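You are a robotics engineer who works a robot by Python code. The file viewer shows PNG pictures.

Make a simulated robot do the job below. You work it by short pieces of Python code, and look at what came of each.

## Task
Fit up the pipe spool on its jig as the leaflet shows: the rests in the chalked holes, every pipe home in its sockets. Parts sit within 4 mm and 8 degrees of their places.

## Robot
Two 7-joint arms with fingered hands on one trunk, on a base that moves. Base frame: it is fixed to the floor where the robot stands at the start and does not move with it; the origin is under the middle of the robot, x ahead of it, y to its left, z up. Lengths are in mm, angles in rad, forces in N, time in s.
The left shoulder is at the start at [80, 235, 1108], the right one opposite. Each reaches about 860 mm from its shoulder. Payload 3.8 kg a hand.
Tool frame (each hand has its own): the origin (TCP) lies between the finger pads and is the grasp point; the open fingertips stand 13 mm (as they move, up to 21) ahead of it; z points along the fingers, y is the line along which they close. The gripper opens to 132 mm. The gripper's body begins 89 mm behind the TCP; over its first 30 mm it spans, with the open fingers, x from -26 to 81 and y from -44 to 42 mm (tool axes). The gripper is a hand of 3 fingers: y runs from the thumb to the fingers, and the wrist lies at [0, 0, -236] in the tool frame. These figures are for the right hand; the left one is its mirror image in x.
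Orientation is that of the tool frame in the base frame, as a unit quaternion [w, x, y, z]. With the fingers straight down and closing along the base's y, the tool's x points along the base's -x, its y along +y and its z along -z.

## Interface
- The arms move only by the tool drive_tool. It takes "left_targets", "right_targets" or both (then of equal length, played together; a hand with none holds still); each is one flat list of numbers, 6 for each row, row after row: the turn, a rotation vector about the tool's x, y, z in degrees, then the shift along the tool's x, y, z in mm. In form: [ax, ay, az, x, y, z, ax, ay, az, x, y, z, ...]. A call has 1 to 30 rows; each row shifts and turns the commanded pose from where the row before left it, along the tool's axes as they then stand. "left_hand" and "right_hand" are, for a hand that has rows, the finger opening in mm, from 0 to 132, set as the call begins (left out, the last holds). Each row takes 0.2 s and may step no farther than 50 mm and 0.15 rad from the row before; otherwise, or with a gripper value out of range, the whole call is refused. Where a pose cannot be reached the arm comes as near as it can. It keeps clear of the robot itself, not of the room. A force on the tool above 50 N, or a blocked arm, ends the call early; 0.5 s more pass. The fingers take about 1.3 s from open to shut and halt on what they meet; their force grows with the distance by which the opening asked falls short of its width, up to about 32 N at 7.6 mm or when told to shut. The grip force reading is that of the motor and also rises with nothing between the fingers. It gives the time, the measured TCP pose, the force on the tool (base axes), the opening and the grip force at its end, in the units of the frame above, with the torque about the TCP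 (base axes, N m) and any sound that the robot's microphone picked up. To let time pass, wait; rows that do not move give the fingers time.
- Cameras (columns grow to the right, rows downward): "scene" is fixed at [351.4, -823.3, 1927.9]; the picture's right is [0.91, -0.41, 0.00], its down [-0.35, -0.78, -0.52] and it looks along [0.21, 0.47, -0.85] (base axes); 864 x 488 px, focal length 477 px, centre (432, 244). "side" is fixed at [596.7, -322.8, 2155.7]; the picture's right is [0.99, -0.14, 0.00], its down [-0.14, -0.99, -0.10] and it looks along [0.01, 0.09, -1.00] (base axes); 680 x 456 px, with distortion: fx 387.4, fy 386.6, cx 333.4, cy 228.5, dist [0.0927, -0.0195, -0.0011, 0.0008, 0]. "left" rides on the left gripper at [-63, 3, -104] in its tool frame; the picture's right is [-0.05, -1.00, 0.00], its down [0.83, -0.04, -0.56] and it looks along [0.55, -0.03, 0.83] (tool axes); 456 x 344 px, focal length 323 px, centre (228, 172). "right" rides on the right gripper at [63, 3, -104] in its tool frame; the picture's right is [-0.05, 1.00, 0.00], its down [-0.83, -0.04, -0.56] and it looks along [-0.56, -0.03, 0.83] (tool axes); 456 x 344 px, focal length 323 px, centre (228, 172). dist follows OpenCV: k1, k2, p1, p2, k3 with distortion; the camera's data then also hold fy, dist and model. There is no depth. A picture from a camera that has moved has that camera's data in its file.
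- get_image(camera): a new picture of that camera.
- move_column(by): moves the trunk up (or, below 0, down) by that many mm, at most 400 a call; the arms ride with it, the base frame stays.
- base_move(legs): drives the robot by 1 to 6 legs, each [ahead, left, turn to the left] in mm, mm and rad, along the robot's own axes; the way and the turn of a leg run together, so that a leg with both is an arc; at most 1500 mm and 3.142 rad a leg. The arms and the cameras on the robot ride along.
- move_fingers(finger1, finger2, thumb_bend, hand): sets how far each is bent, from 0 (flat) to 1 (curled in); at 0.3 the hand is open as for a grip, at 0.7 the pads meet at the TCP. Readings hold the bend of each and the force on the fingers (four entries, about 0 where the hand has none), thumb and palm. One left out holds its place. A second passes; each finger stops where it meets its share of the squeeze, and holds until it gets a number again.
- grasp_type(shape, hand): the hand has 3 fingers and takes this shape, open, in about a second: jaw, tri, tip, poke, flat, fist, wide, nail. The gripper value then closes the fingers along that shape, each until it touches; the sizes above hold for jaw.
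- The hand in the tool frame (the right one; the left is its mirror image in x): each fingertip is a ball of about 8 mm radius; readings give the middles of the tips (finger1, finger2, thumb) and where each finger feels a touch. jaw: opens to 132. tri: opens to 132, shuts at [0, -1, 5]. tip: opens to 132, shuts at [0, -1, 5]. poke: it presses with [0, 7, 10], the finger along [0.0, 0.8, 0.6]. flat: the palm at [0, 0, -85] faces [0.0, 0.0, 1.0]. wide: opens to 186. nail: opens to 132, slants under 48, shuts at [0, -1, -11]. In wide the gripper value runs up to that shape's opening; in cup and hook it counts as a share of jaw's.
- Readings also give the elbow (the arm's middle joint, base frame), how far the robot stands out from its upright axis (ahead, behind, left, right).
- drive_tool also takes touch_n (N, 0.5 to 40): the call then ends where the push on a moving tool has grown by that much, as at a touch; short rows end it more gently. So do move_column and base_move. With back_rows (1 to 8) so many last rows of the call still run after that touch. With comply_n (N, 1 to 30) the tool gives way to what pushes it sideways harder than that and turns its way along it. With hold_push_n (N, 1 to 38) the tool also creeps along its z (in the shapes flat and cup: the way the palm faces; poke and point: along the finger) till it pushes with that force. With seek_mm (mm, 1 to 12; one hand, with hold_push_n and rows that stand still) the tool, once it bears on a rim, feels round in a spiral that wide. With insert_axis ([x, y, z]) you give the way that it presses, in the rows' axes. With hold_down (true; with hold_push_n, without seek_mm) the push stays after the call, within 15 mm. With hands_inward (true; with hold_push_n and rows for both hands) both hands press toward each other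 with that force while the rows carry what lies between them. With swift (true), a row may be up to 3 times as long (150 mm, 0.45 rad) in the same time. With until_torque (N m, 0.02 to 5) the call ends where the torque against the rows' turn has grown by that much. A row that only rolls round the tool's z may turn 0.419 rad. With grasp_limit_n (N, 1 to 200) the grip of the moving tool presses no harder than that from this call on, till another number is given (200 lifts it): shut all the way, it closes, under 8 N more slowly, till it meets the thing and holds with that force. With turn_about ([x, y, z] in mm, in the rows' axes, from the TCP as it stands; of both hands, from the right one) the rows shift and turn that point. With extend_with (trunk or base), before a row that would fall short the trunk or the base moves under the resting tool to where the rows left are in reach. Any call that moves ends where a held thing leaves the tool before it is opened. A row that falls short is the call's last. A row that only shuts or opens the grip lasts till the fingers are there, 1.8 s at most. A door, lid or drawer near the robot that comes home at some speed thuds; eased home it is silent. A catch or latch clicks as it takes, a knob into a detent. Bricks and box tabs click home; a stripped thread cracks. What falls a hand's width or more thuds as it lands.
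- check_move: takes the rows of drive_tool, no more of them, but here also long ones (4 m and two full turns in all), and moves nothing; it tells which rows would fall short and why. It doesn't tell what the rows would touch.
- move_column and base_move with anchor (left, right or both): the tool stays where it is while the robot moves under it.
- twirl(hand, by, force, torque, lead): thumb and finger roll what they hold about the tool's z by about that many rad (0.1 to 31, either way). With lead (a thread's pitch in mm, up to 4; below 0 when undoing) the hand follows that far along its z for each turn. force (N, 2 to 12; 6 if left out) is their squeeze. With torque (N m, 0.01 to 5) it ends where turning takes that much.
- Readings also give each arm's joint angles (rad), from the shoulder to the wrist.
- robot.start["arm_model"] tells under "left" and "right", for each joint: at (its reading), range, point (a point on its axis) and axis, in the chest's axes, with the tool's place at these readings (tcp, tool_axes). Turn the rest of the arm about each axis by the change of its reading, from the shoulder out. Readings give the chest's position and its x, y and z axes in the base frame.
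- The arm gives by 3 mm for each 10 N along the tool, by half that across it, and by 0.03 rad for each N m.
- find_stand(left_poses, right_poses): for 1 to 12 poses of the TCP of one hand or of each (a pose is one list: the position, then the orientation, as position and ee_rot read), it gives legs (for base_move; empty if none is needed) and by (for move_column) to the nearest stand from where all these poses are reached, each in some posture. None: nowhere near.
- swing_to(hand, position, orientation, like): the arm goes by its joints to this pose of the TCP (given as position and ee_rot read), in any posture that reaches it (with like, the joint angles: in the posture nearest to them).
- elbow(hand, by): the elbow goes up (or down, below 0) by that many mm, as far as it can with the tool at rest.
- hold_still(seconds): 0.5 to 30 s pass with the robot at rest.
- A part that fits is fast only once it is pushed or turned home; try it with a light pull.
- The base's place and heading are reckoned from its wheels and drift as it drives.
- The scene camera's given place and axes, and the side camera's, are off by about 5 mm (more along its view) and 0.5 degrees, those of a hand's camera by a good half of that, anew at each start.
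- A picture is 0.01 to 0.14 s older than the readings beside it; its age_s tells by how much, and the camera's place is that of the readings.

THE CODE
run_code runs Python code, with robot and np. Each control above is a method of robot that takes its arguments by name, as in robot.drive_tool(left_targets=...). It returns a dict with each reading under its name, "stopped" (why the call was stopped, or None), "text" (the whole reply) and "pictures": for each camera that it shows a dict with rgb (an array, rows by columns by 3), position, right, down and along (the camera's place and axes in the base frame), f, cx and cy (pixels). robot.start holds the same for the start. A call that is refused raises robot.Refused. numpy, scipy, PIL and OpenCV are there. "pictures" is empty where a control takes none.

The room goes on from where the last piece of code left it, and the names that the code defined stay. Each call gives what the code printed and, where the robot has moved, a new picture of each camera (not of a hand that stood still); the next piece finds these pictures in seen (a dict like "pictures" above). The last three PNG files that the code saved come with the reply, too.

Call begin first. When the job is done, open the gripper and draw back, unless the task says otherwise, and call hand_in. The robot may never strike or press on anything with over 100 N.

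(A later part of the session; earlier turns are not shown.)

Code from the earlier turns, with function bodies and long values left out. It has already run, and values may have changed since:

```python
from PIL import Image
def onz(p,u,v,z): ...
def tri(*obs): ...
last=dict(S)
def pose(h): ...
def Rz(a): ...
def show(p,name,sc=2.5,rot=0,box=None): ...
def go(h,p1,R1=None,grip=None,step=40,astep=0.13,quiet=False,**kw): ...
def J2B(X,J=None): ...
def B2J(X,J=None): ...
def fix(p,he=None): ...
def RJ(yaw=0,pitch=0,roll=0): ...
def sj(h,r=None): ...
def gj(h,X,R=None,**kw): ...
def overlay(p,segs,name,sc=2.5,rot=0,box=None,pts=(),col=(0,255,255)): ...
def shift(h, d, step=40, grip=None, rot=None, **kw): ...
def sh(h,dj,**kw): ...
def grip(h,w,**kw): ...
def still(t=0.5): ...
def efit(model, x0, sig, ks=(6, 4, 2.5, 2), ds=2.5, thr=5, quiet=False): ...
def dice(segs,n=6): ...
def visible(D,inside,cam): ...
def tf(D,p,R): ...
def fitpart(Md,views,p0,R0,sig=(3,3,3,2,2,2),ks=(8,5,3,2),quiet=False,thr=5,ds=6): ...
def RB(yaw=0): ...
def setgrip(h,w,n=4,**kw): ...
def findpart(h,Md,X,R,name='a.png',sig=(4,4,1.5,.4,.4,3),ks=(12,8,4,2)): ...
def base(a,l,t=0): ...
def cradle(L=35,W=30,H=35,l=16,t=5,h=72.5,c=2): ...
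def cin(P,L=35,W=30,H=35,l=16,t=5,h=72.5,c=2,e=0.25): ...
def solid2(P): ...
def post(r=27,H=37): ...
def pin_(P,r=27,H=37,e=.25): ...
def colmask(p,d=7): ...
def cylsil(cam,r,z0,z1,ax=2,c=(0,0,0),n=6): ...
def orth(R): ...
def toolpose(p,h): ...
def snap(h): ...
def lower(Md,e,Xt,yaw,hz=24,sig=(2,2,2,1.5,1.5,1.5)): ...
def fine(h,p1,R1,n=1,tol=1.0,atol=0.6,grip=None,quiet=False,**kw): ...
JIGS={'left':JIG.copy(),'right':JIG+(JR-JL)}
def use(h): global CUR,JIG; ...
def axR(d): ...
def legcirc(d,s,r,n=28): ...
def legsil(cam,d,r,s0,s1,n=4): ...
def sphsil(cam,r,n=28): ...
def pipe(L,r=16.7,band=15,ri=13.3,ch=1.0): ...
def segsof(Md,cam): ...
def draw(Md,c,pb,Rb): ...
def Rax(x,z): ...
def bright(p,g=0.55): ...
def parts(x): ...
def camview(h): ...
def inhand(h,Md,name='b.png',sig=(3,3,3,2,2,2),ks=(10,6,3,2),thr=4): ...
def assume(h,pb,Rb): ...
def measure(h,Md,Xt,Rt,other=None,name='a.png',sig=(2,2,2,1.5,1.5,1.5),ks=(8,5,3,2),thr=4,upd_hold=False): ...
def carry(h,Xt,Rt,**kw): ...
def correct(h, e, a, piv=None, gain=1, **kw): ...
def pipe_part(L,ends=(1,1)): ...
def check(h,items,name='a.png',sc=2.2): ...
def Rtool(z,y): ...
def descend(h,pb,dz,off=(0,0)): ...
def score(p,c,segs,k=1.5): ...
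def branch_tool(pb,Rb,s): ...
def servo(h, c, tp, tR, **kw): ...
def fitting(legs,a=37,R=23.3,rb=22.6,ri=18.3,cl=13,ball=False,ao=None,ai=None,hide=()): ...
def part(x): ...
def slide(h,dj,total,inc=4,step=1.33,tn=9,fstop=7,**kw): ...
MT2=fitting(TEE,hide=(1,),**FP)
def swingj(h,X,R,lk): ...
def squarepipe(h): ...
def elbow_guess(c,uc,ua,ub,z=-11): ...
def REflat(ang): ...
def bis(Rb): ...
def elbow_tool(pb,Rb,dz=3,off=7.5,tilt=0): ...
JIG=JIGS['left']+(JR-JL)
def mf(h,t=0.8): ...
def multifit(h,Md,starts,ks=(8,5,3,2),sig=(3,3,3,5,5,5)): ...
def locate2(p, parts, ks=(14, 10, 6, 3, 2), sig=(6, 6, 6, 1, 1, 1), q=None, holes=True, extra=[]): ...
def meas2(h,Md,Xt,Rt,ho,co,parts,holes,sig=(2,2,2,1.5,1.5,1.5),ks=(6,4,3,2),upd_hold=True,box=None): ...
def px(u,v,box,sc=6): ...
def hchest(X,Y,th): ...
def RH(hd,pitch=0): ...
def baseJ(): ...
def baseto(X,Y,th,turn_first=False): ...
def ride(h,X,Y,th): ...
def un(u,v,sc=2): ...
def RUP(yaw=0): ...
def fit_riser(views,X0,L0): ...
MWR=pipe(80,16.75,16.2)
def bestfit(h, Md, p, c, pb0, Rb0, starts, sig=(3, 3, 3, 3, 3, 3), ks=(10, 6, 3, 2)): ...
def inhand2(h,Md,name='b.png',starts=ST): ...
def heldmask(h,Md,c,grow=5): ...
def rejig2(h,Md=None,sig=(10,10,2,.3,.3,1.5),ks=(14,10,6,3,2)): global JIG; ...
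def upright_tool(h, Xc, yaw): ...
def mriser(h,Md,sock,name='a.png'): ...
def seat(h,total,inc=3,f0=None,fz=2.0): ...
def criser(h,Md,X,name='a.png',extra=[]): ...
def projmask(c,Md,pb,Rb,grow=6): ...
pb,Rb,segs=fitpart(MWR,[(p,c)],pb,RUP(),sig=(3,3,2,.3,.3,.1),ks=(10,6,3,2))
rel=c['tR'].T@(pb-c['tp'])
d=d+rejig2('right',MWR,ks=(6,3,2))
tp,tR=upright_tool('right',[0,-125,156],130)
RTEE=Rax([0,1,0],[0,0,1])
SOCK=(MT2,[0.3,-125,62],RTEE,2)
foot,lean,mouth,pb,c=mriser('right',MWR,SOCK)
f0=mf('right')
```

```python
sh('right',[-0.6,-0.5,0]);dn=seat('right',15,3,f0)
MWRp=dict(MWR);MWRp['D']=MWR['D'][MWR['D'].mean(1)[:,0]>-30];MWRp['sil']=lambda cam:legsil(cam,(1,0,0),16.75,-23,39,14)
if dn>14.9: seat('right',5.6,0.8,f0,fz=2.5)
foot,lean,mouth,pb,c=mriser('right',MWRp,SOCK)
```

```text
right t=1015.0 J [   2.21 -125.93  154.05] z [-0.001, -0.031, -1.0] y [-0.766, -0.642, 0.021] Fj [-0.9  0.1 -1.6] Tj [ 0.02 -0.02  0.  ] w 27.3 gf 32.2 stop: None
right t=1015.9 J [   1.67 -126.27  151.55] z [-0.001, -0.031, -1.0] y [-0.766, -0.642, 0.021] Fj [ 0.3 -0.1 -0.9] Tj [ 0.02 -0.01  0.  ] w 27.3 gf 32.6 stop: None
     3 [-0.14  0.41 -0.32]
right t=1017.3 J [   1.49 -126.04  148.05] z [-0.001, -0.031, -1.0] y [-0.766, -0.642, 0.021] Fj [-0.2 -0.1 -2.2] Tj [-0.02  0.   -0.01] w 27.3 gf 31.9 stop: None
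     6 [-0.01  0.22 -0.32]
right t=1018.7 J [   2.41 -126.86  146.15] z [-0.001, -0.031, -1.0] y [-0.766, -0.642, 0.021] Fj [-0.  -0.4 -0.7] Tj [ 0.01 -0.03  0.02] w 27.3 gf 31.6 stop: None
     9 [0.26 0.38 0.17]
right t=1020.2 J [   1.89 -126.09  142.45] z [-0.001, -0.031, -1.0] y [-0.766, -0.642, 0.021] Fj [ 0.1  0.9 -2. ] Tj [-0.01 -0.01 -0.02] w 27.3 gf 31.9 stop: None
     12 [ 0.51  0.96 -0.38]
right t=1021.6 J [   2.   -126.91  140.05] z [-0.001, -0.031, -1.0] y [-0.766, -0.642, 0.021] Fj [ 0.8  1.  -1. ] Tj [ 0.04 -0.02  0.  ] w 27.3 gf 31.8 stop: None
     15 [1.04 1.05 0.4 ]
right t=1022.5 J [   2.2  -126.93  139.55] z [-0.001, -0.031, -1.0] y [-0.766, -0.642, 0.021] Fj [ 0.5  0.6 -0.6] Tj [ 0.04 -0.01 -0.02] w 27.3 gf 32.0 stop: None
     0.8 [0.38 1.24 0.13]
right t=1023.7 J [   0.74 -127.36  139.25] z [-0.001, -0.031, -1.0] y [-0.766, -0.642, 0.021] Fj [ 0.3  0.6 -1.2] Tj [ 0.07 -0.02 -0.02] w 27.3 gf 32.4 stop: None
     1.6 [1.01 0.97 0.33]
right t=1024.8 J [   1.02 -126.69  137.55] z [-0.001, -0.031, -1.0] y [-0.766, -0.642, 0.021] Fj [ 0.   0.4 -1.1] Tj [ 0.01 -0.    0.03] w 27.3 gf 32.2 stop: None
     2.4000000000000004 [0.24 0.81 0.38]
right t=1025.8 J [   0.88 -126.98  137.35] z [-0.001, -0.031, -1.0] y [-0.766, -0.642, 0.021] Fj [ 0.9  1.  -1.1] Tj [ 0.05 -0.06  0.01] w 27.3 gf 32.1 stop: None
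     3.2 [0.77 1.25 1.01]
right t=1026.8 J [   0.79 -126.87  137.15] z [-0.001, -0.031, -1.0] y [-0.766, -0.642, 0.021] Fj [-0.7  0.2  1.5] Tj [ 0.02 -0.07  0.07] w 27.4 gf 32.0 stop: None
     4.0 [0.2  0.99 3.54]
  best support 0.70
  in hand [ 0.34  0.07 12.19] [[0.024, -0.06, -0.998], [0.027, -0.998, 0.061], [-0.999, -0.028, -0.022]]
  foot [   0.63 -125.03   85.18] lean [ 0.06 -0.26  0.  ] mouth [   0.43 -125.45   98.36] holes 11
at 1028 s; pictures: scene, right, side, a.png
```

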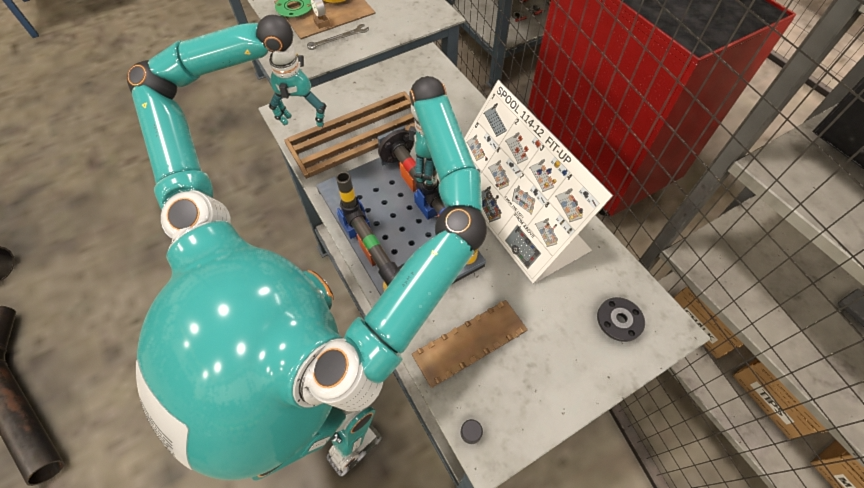

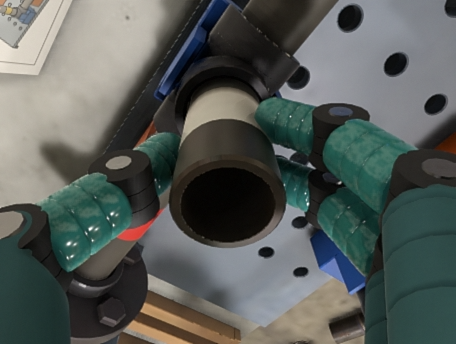

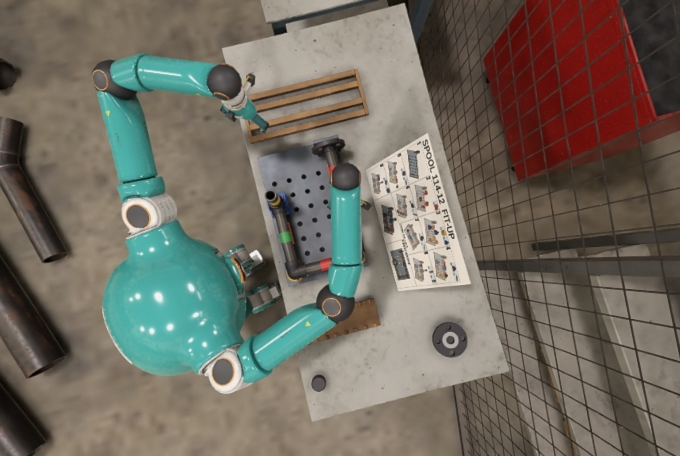

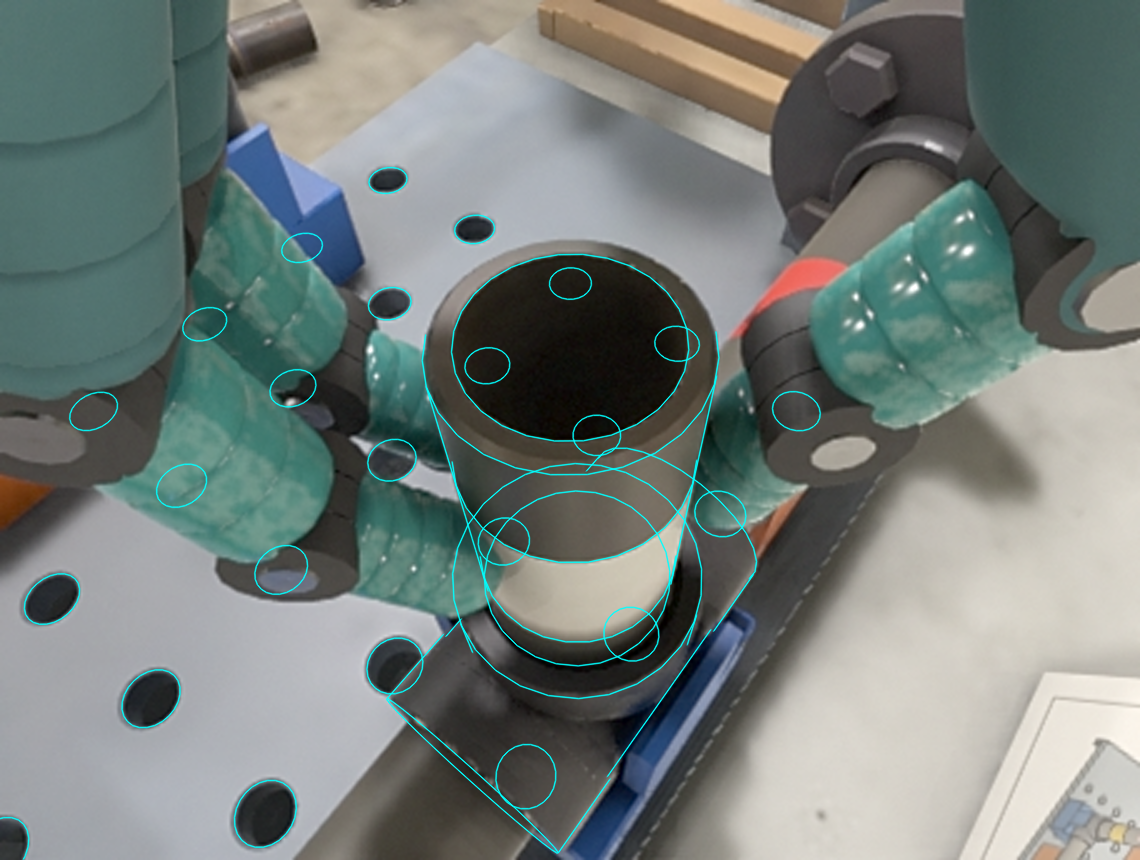

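```python
sh('right',[0.2,0.6,0.4]);print(mf('right')-f0)
setgrip('right',56,n=6);still(1);pb,Rb=criser('right',MWRp,[0,-125,124.5],name='b.png')
setgrip('right',80,n=3);sh('right',[0,0,72],step=10,touch_n=4);print(last['right_joint angles'])
still(2);pb,Rb=criser('right',MWRp,[0,-125,124.5])
```

```text
right t=1028.1 J [   0.79 -126.87  137.25] z [-0.001, -0.031, -1.0] y [-0.766, -0.642, 0.021] Fj [ 0.2 -0.6  1.5] Tj [ 0.04 -0.01  0.01] w 27.4 gf 31.5 stop: None
[0.23 0.78 2.36]
right t=1031.1 J [   2.25 -125.63  136.05] z [-0.001, -0.031, -1.0] y [-0.766, -0.642, 0.021] Fj [-0.9 -0.2 -0.8] Tj [-0.   -0.02 -0.02] w 55.3 gf 0.0 stop: None
  best support 0.93
  middle [   0.26 -125.4   125.25] top [  -0.   -125.41  165.25] foot [   0.52 -125.39   85.25] lean [ 0.02 -0.38  0.  ] holes 8
right t=1033.8 J [   2.25 -125.63  135.95] z [-0.001, -0.031, -1.0] y [-0.766, -0.642, 0.021] Fj [-0.3 -0.2 -0.3] Tj [-0.01  0.01 -0.01] w 78.5 gf 0.0 stop: None
right t=1037.2 J [   1.31 -125.92  208.45] z [-0.001, -0.031, -1.0] y [-0.766, -0.642, 0.021] Fj [ 0.2  0.1 -0.7] Tj [-0.   -0.02  0.01] w 78.5 gf 0.0 stop: None
[2.356, 0.471, -1.286, 0.881, 1.836, -1.888, -2.602]
  best support 0.70
  middle [   0.46 -125.01  123.61] top [   0.09 -124.76  163.61] foot [   0.83 -125.25   83.61] lean [-0.35 -0.53  0.  ] holes 14
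at 1040 s; pictures: scene, right, side, b.png, a.png
```

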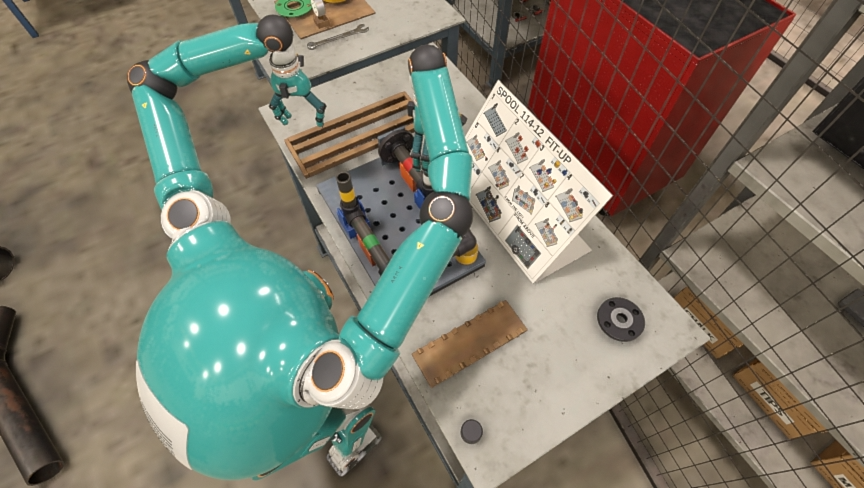

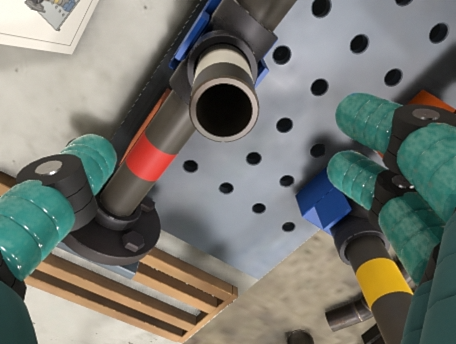

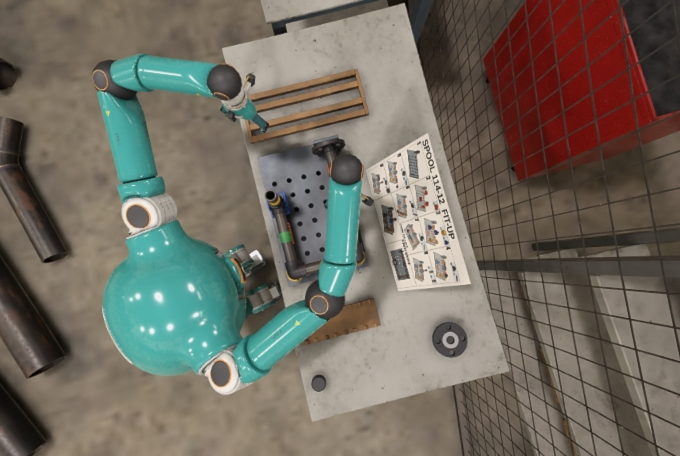

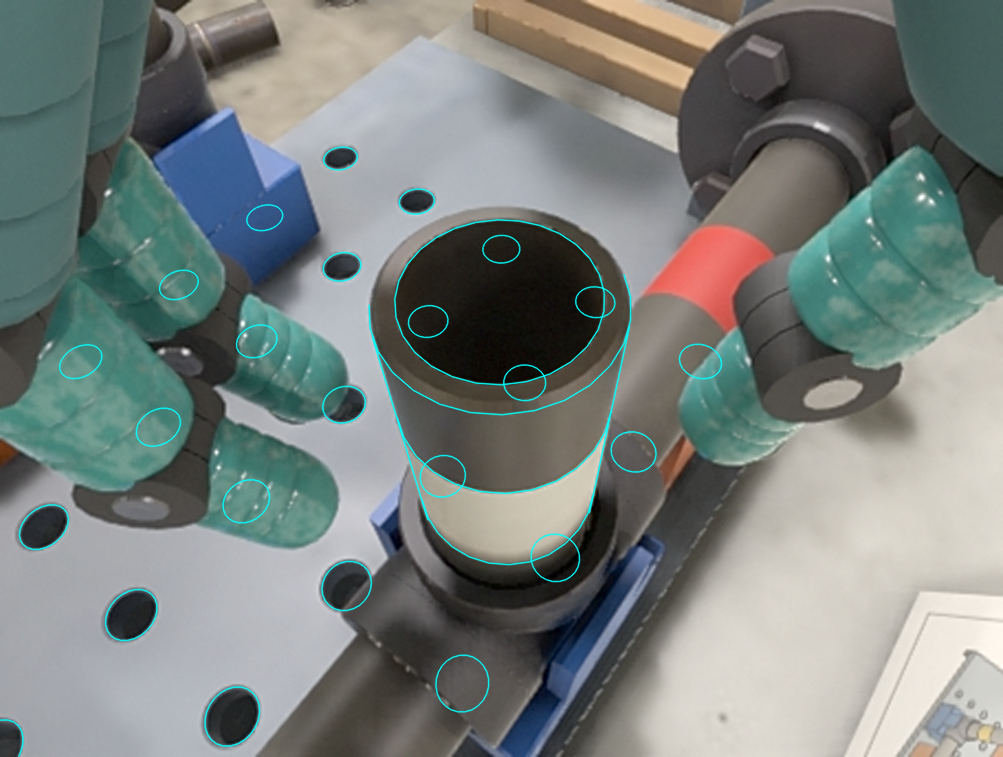

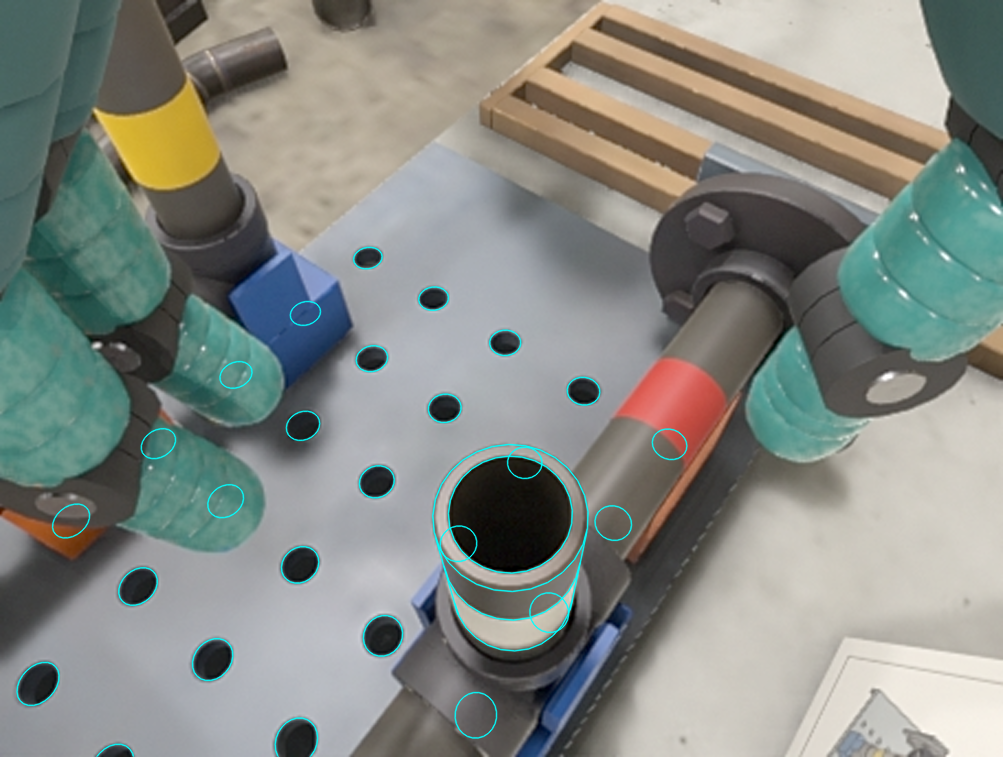

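```python
gj('right',[10,-300,205],RJ(70),grip=125);gj('right',[55,-390,160],RJ(0));gj('right',[85,-385,75],RJ(0),step=15,touch_n=5);print(last['right_joint angles'])
still();pL=snap('right');show(pL,'a.png',3.5,180)
```

```text
right t=1042.0 J [  10.84 -301.13  205.65] z [0.003, -0.001, -1.0] y [-0.938, 0.348, -0.003] Fj [ 0.1  0.5 -0.7] Tj [0.02 0.03 0.  ] w 125.1 gf 0.0 stop: None
right t=1044.4 J [  54.11 -389.58  158.85] z [-0.002, 0.0, -1.0] y [0.001, 1.0, 0.0] Fj [-0.3 -0.2 -0.1] Tj [-0.02  0.   -0.03] w 125.1 gf 0.0 stop: None
right t=1048.5 J [  85.92 -383.65   74.95] z [0.0, 0.0, -1.0] y [-0.003, 1.0, 0.0] Fj [ 0.7 -0.2 -0.6] Tj [-0.   -0.04  0.  ] w 125.1 gf 0.1 stop: None
[2.185, 1.204, -1.635, 1.487, 1.904, -1.506, -0.606]
at 1049 s; pictures: scene, right, side, a.png
```

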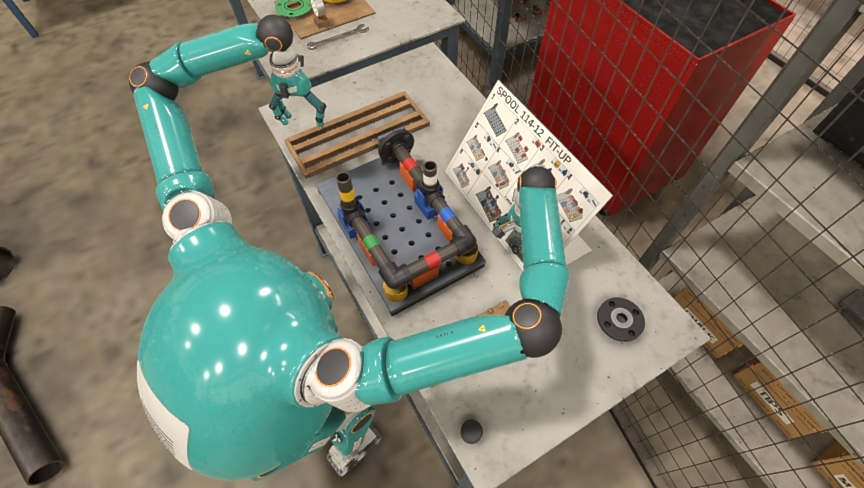

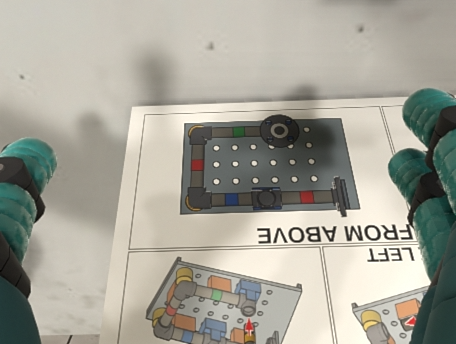

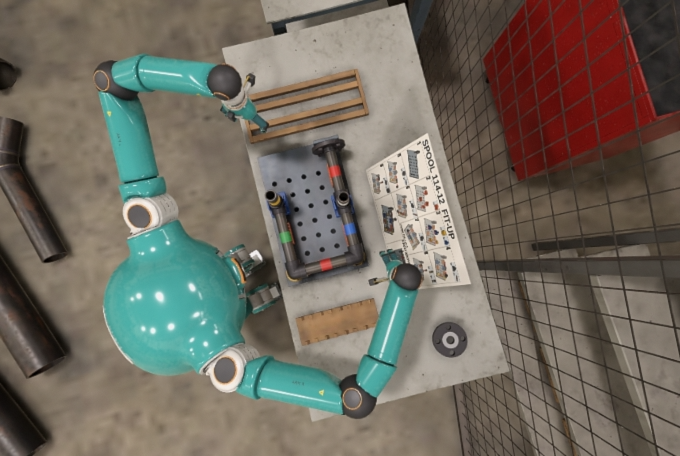

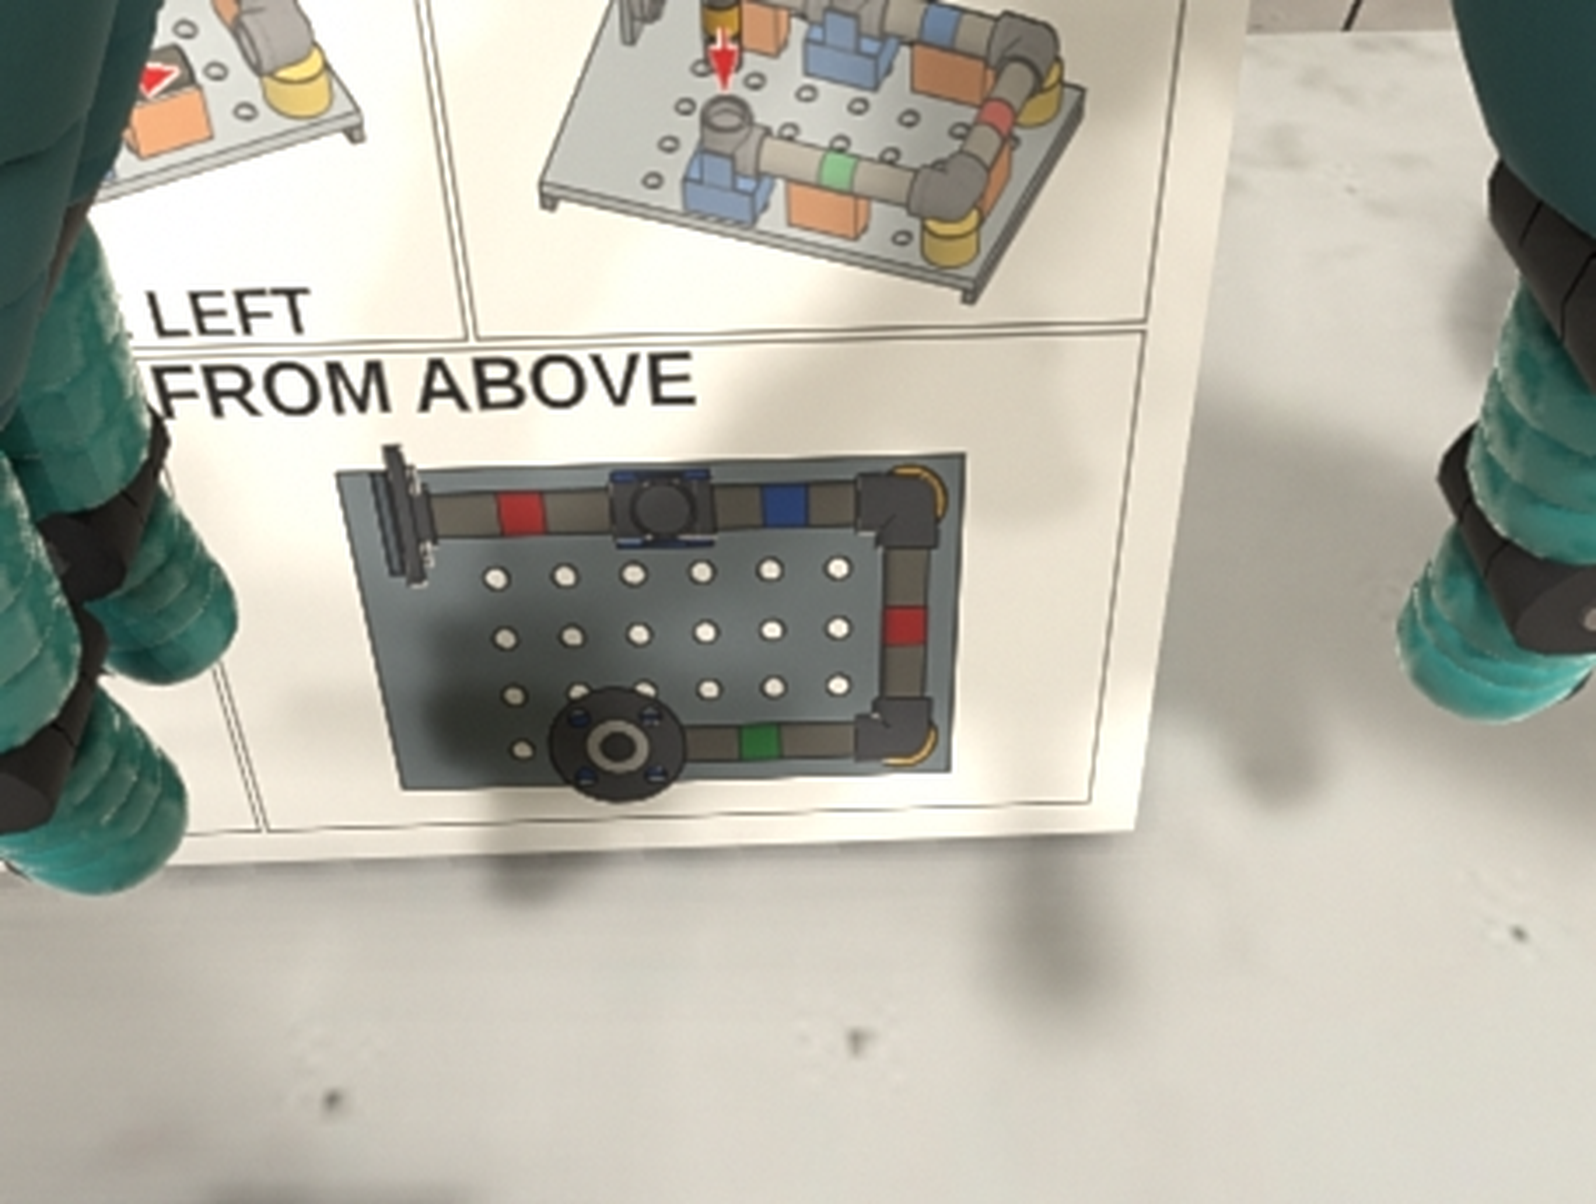

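```python
gj('right',[50,-420,130]);gj('right',[20,-490,130],RJ(0),grip=70);print(last['right_joint angles'])
print(ride('left',-720,-490,baseJ()[2]),ride('right',-720,-490,baseJ()[2]))
baseto(-720,-490,baseJ()[2]);sj('right');sj('left')
gj('right',[-235,-680,110],RJ(0));print(last['right_joint angles'])
still();pA=snap('right');cA=fix(pA);show(pA,'a.png',2,180)
```

```text
right t=1050.0 J [  50.25 -419.94  129.35] z [0.006, 0.002, -1.0] y [-0.005, 1.0, 0.002] Fj [ 0.2  0.9 -0.2] Tj [ 0.02 -0.01  0.01] w 125.1 gf 0.1 stop: None
right t=1050.8 J [  19.52 -489.53  129.05] z [-0.006, -0.002, -1.0] y [-0.005, 1.0, -0.002] Fj [-1.  -0.4  0.4] Tj [-0.03  0.   -0.02] w 92.3 gf 0.0 stop: None
[2.265, 1.581, -1.592, 1.785, 1.937, -1.642, -0.641]
[-400.  -61.  192.] [-177. -693.  129.]
[]
base [-18.6, -591.7, 0.382] None
baseJ [-724.3 -494.2   15.2]
right t=1053.2 J [-178.5  -690.7   128.95] z [-0.006, -0.002, -1.0] y [-0.007, 1.0, -0.002] Fj [-0.2 -1.2 -0.7] Tj [ 0.03 -0.03  0.02] w 68.7 gf 0.0 stop: None
left t=1053.2 J [-404.04  -58.88  192.55] z [0.004, -0.0, -1.0] y [-0.732, 0.681, -0.004] Fj [-0.3  0.5 -0.4] Tj [0.02 0.01 0.01] w 69.7 gf 0.0 stop: None
right t=1054.0 J [-235.29 -679.6   108.15] z [-0.0, -0.004, -1.0] y [0.003, 1.0, -0.004] Fj [-0.3  0.8  0.8] Tj [-0.02  0.01 -0.01] w 68.7 gf 0.1 stop: None
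[2.251, 1.663, -1.567, 2.044, 1.939, -1.592, -0.461]
at 1055 s; pictures: scene, right, left, side, a.png
```

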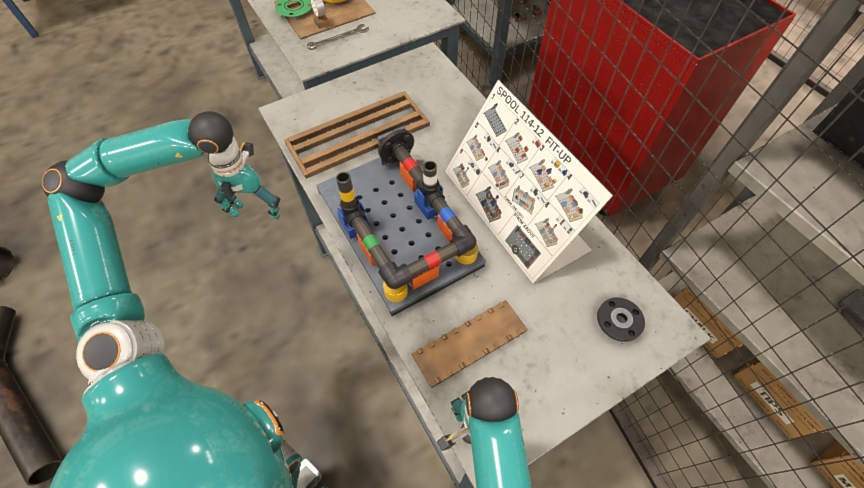

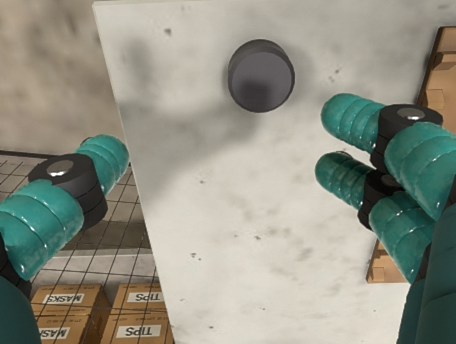

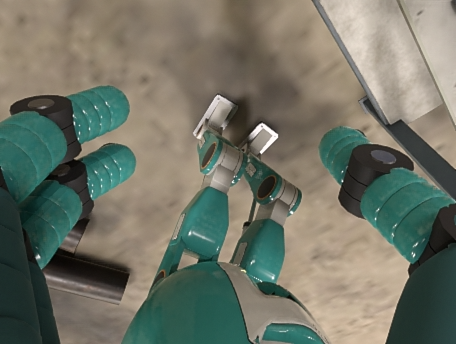

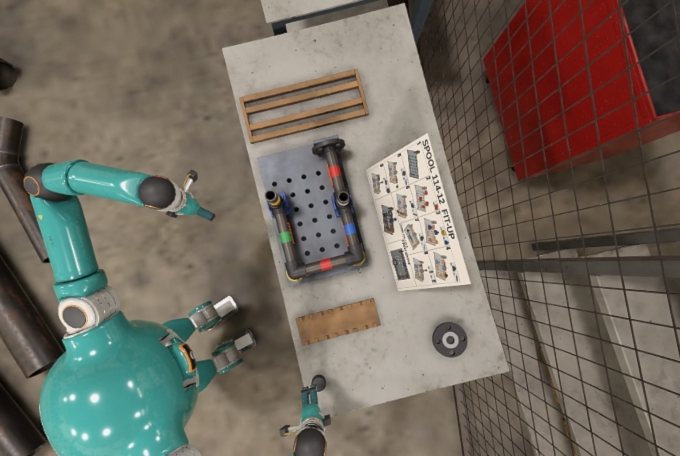

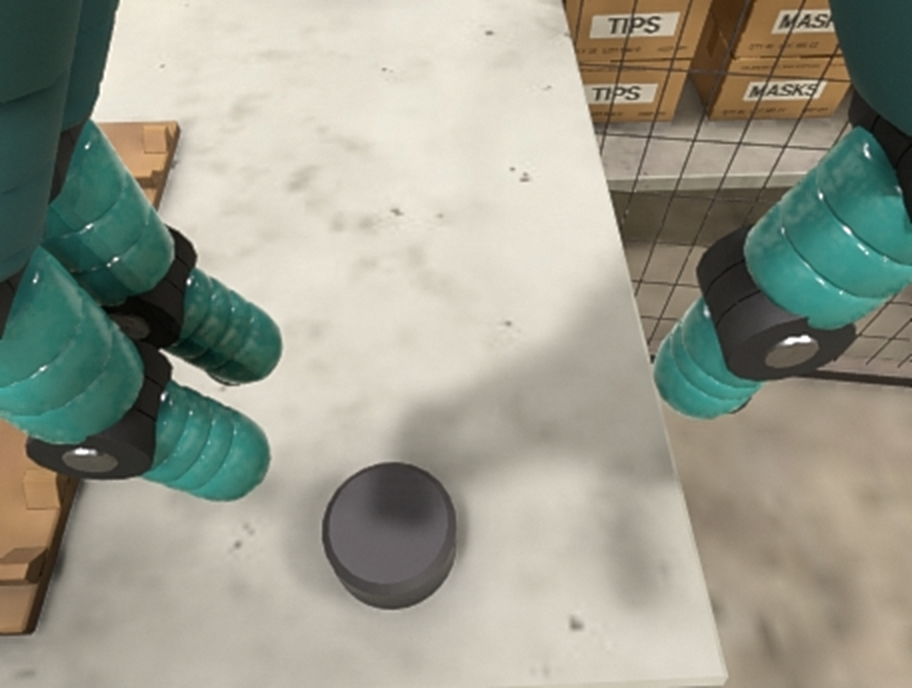

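```python
print(B2J(onz(cA,*un(389,523),JIG[2]-5)))
gj('right',[-218,-610,45],RJ(-90),step=25);still();pB=snap('right');cB=fix(pB);show(pB,'a.png',2.5,180);print(last['right_joint angles'])
```

```text
[-226.13 -658.21   -5.  ]
right t=1057.6 J [-217.31 -612.24   47.15] z [0.005, 0.007, -1.0] y [1.0, -0.001, 0.005] Fj [ 0.5  0.3 -0.3] Tj [-0.   -0.02  0.01] w 68.7 gf 0.1 stop: None
[2.232, 1.44, -1.712, 2.005, 1.862, -1.377, 1.23]
at 1058 s; pictures: scene, right, side, a.png
```

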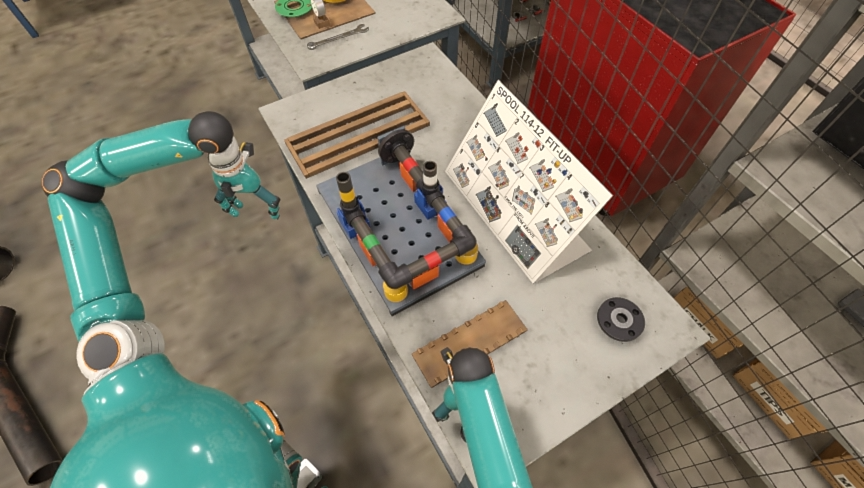

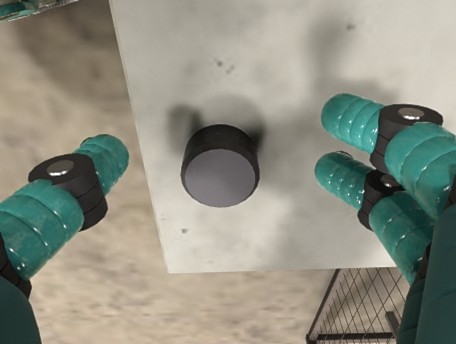

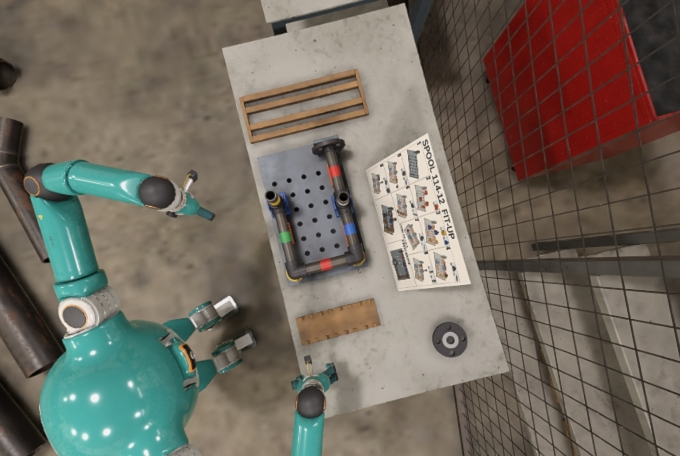

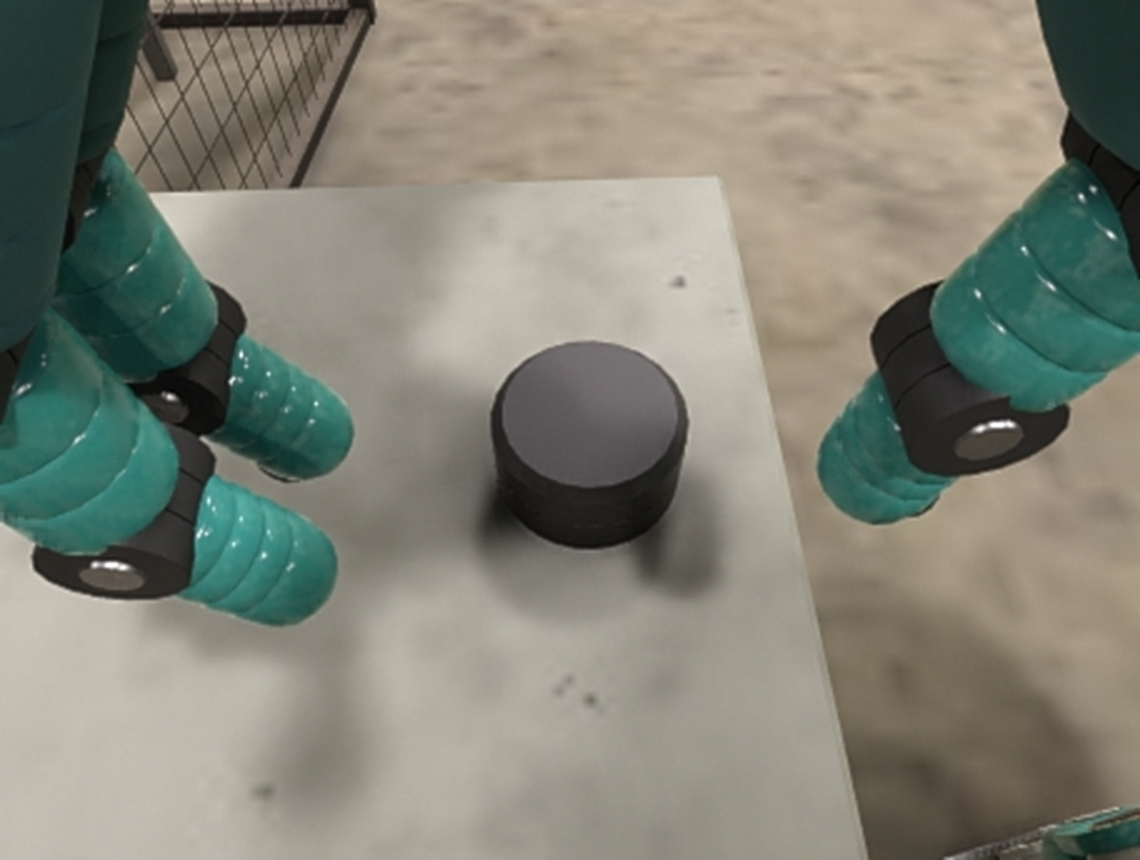

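```python
def capmodel(H,r=22.7,rt=20.5,ch=2.5):
    d=(1,0,0);D=dice([legcirc(d,H,rt),legcirc(d,H-ch,r),legcirc(d,0,r)])
    def inside(P,e=.3):
        rr=np.hypot(P[...,1],P[...,2]);x=P[...,0]
        return (x>e)&(x<H-e)&(rr<r-e)&(rr<rt+(H-x)*(r-rt)/ch-e)
    return dict(D=D,sil=lambda cam:legsil(cam,d,r,0,H-ch,4),inside=inside,H=H)
T,r_=tri((cA,*un(389,523)),(cB,*un(590,413,2.5)));T=B2J(T);print(T,r_)
H0=T[2]+33.5;views=[(pA,cA),(pB,cB)];Md=capmodel(H0);pb=J2B([T[0],T[1],-33.5]);vis=[]
for p,c in views:
    cam=RUP().T@(c['position']-pb);vis.append(visible(np.concatenate([Md['D'],Md['sil'](cam)]),Md['inside'],cam))
def mod(x):
    Md=capmodel(H0+x[3],22.7,20.5+x[4],2.5+x[5]);pb=J2B([T[0]+x[0],T[1]+x[1],-33.5+x[2]]);out=[]
    for (p,c),v in zip(views,vis):
        cam=RUP().T@(c['position']-pb);out.append((p,c,tf(np.concatenate([Md['D'],Md['sil'](cam)])[v],pb,RUP()),0,None))
    return out
x=efit(mod,np.zeros(6),(3,3,3,4,1,1),(6,4,3,2),ds=3,thr=3);print(H0+x[3])
MCAP=capmodel(H0+x[3],22.7,20.5+x[4],2.5+x[5]);CB=np.array([T[0]+x[0],T[1]+x[1],-33.5+x[2]]);print(CB)
Image.fromarray(np.hstack([overlay(m[1],m[2],None,5,180,box=b_) for m,b_ in zip(mod(x),[(200,20,320,130),(160,110,280,220)])])).save('a.png')
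```

```text
[-224.3  -657.92   -9.76] [0.3, 0.3]
  fit n=152 med|e|=0.46 inl=0.84 [-0.02  0.27 -1.75  3.82  0.29  0.25]
27.55986574159866
[-224.32 -657.65  -35.25]
at 1058 s; pictures: a.png
```

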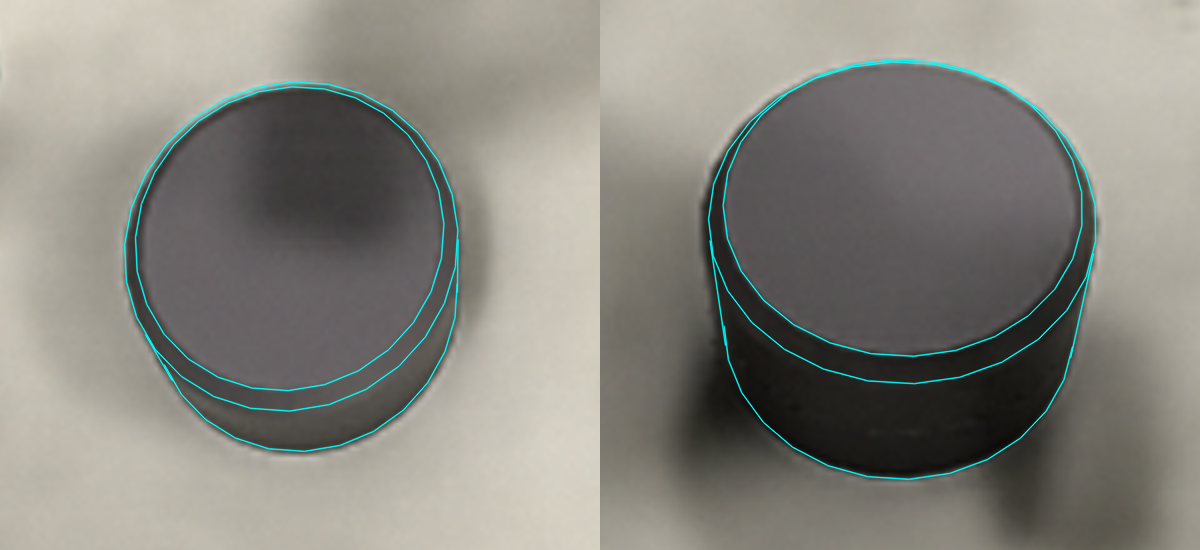

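```python
gj('right',[CB[0],CB[1],25],RJ(-90),grip=62,step=15,touch_n=5);still()
pb,Rb=findpart('right',MCAP,CB,RUP(),sig=(3,3,1.5,.3,.3,.1),ks=(8,5,3,2))
yj=Rz(JIG[3]).T@pose('right')[1][:,1]
descend('right',pb,21,off=-1.0*yj[:2])
still();p,c=camview('right');c['tp'],c['tR']=p['tp'],p['tR']
pb,Rb,segs=fitpart(MCAP,[(p,c)],pb,RUP(),sig=(3,3,1.5,.3,.3,.1),ks=(8,5,3,2),thr=3);rel=c['tR'].T@(pb-c['tp']);print('rel',rel,last['right_joint angles'])
overlay(bright(c,.7),segs[0],'b.png',2,180);
```

```text
right t=1060.5 J [-225.43 -657.4    26.25] z [0.003, -0.0, -1.0] y [1.0, 0.002, 0.003] Fj [ 0.9  0.4 -0.2] Tj [ 0.03 -0.    0.  ] w 61.5 gf 0.0 stop: None
  fit n=68 med|e|=0.54 inl=0.74 [-0.04  0.04 -0.14  0.05  0.   -0.  ]
  found [-224.85 -656.38  -34.33] [-127.17    0.22 -127.18]
right t=1061.5 J [-223.76 -655.99   25.55] z [-0.001, -0.001, -1.0] y [1.0, 0.003, -0.001] Fj [-0.4  0.2  1. ] Tj [ 0.02 -0.02 -0.01] w 61.5 gf 0.0 stop: None
right t=1063.4 J [-224.49 -657.11  -13.25] z [0.001, -0.001, -1.0] y [1.0, 0.002, 0.001] Fj [-0.1 -0.9 -0.1] Tj [0.01 0.03 0.01] w 61.5 gf 0.0 stop: None
  fit n=57 med|e|=0.76 inl=0.67 [ 0.01 -0.04 -0.02  0.04 -0.01 -0.  ]
rel [ 0.09  0.42 20.63] [2.1, 1.532, -1.775, 2.075, 1.738, -1.258, 1.183]
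at 1064 s; pictures: scene, right, side, a.png, b.png
```

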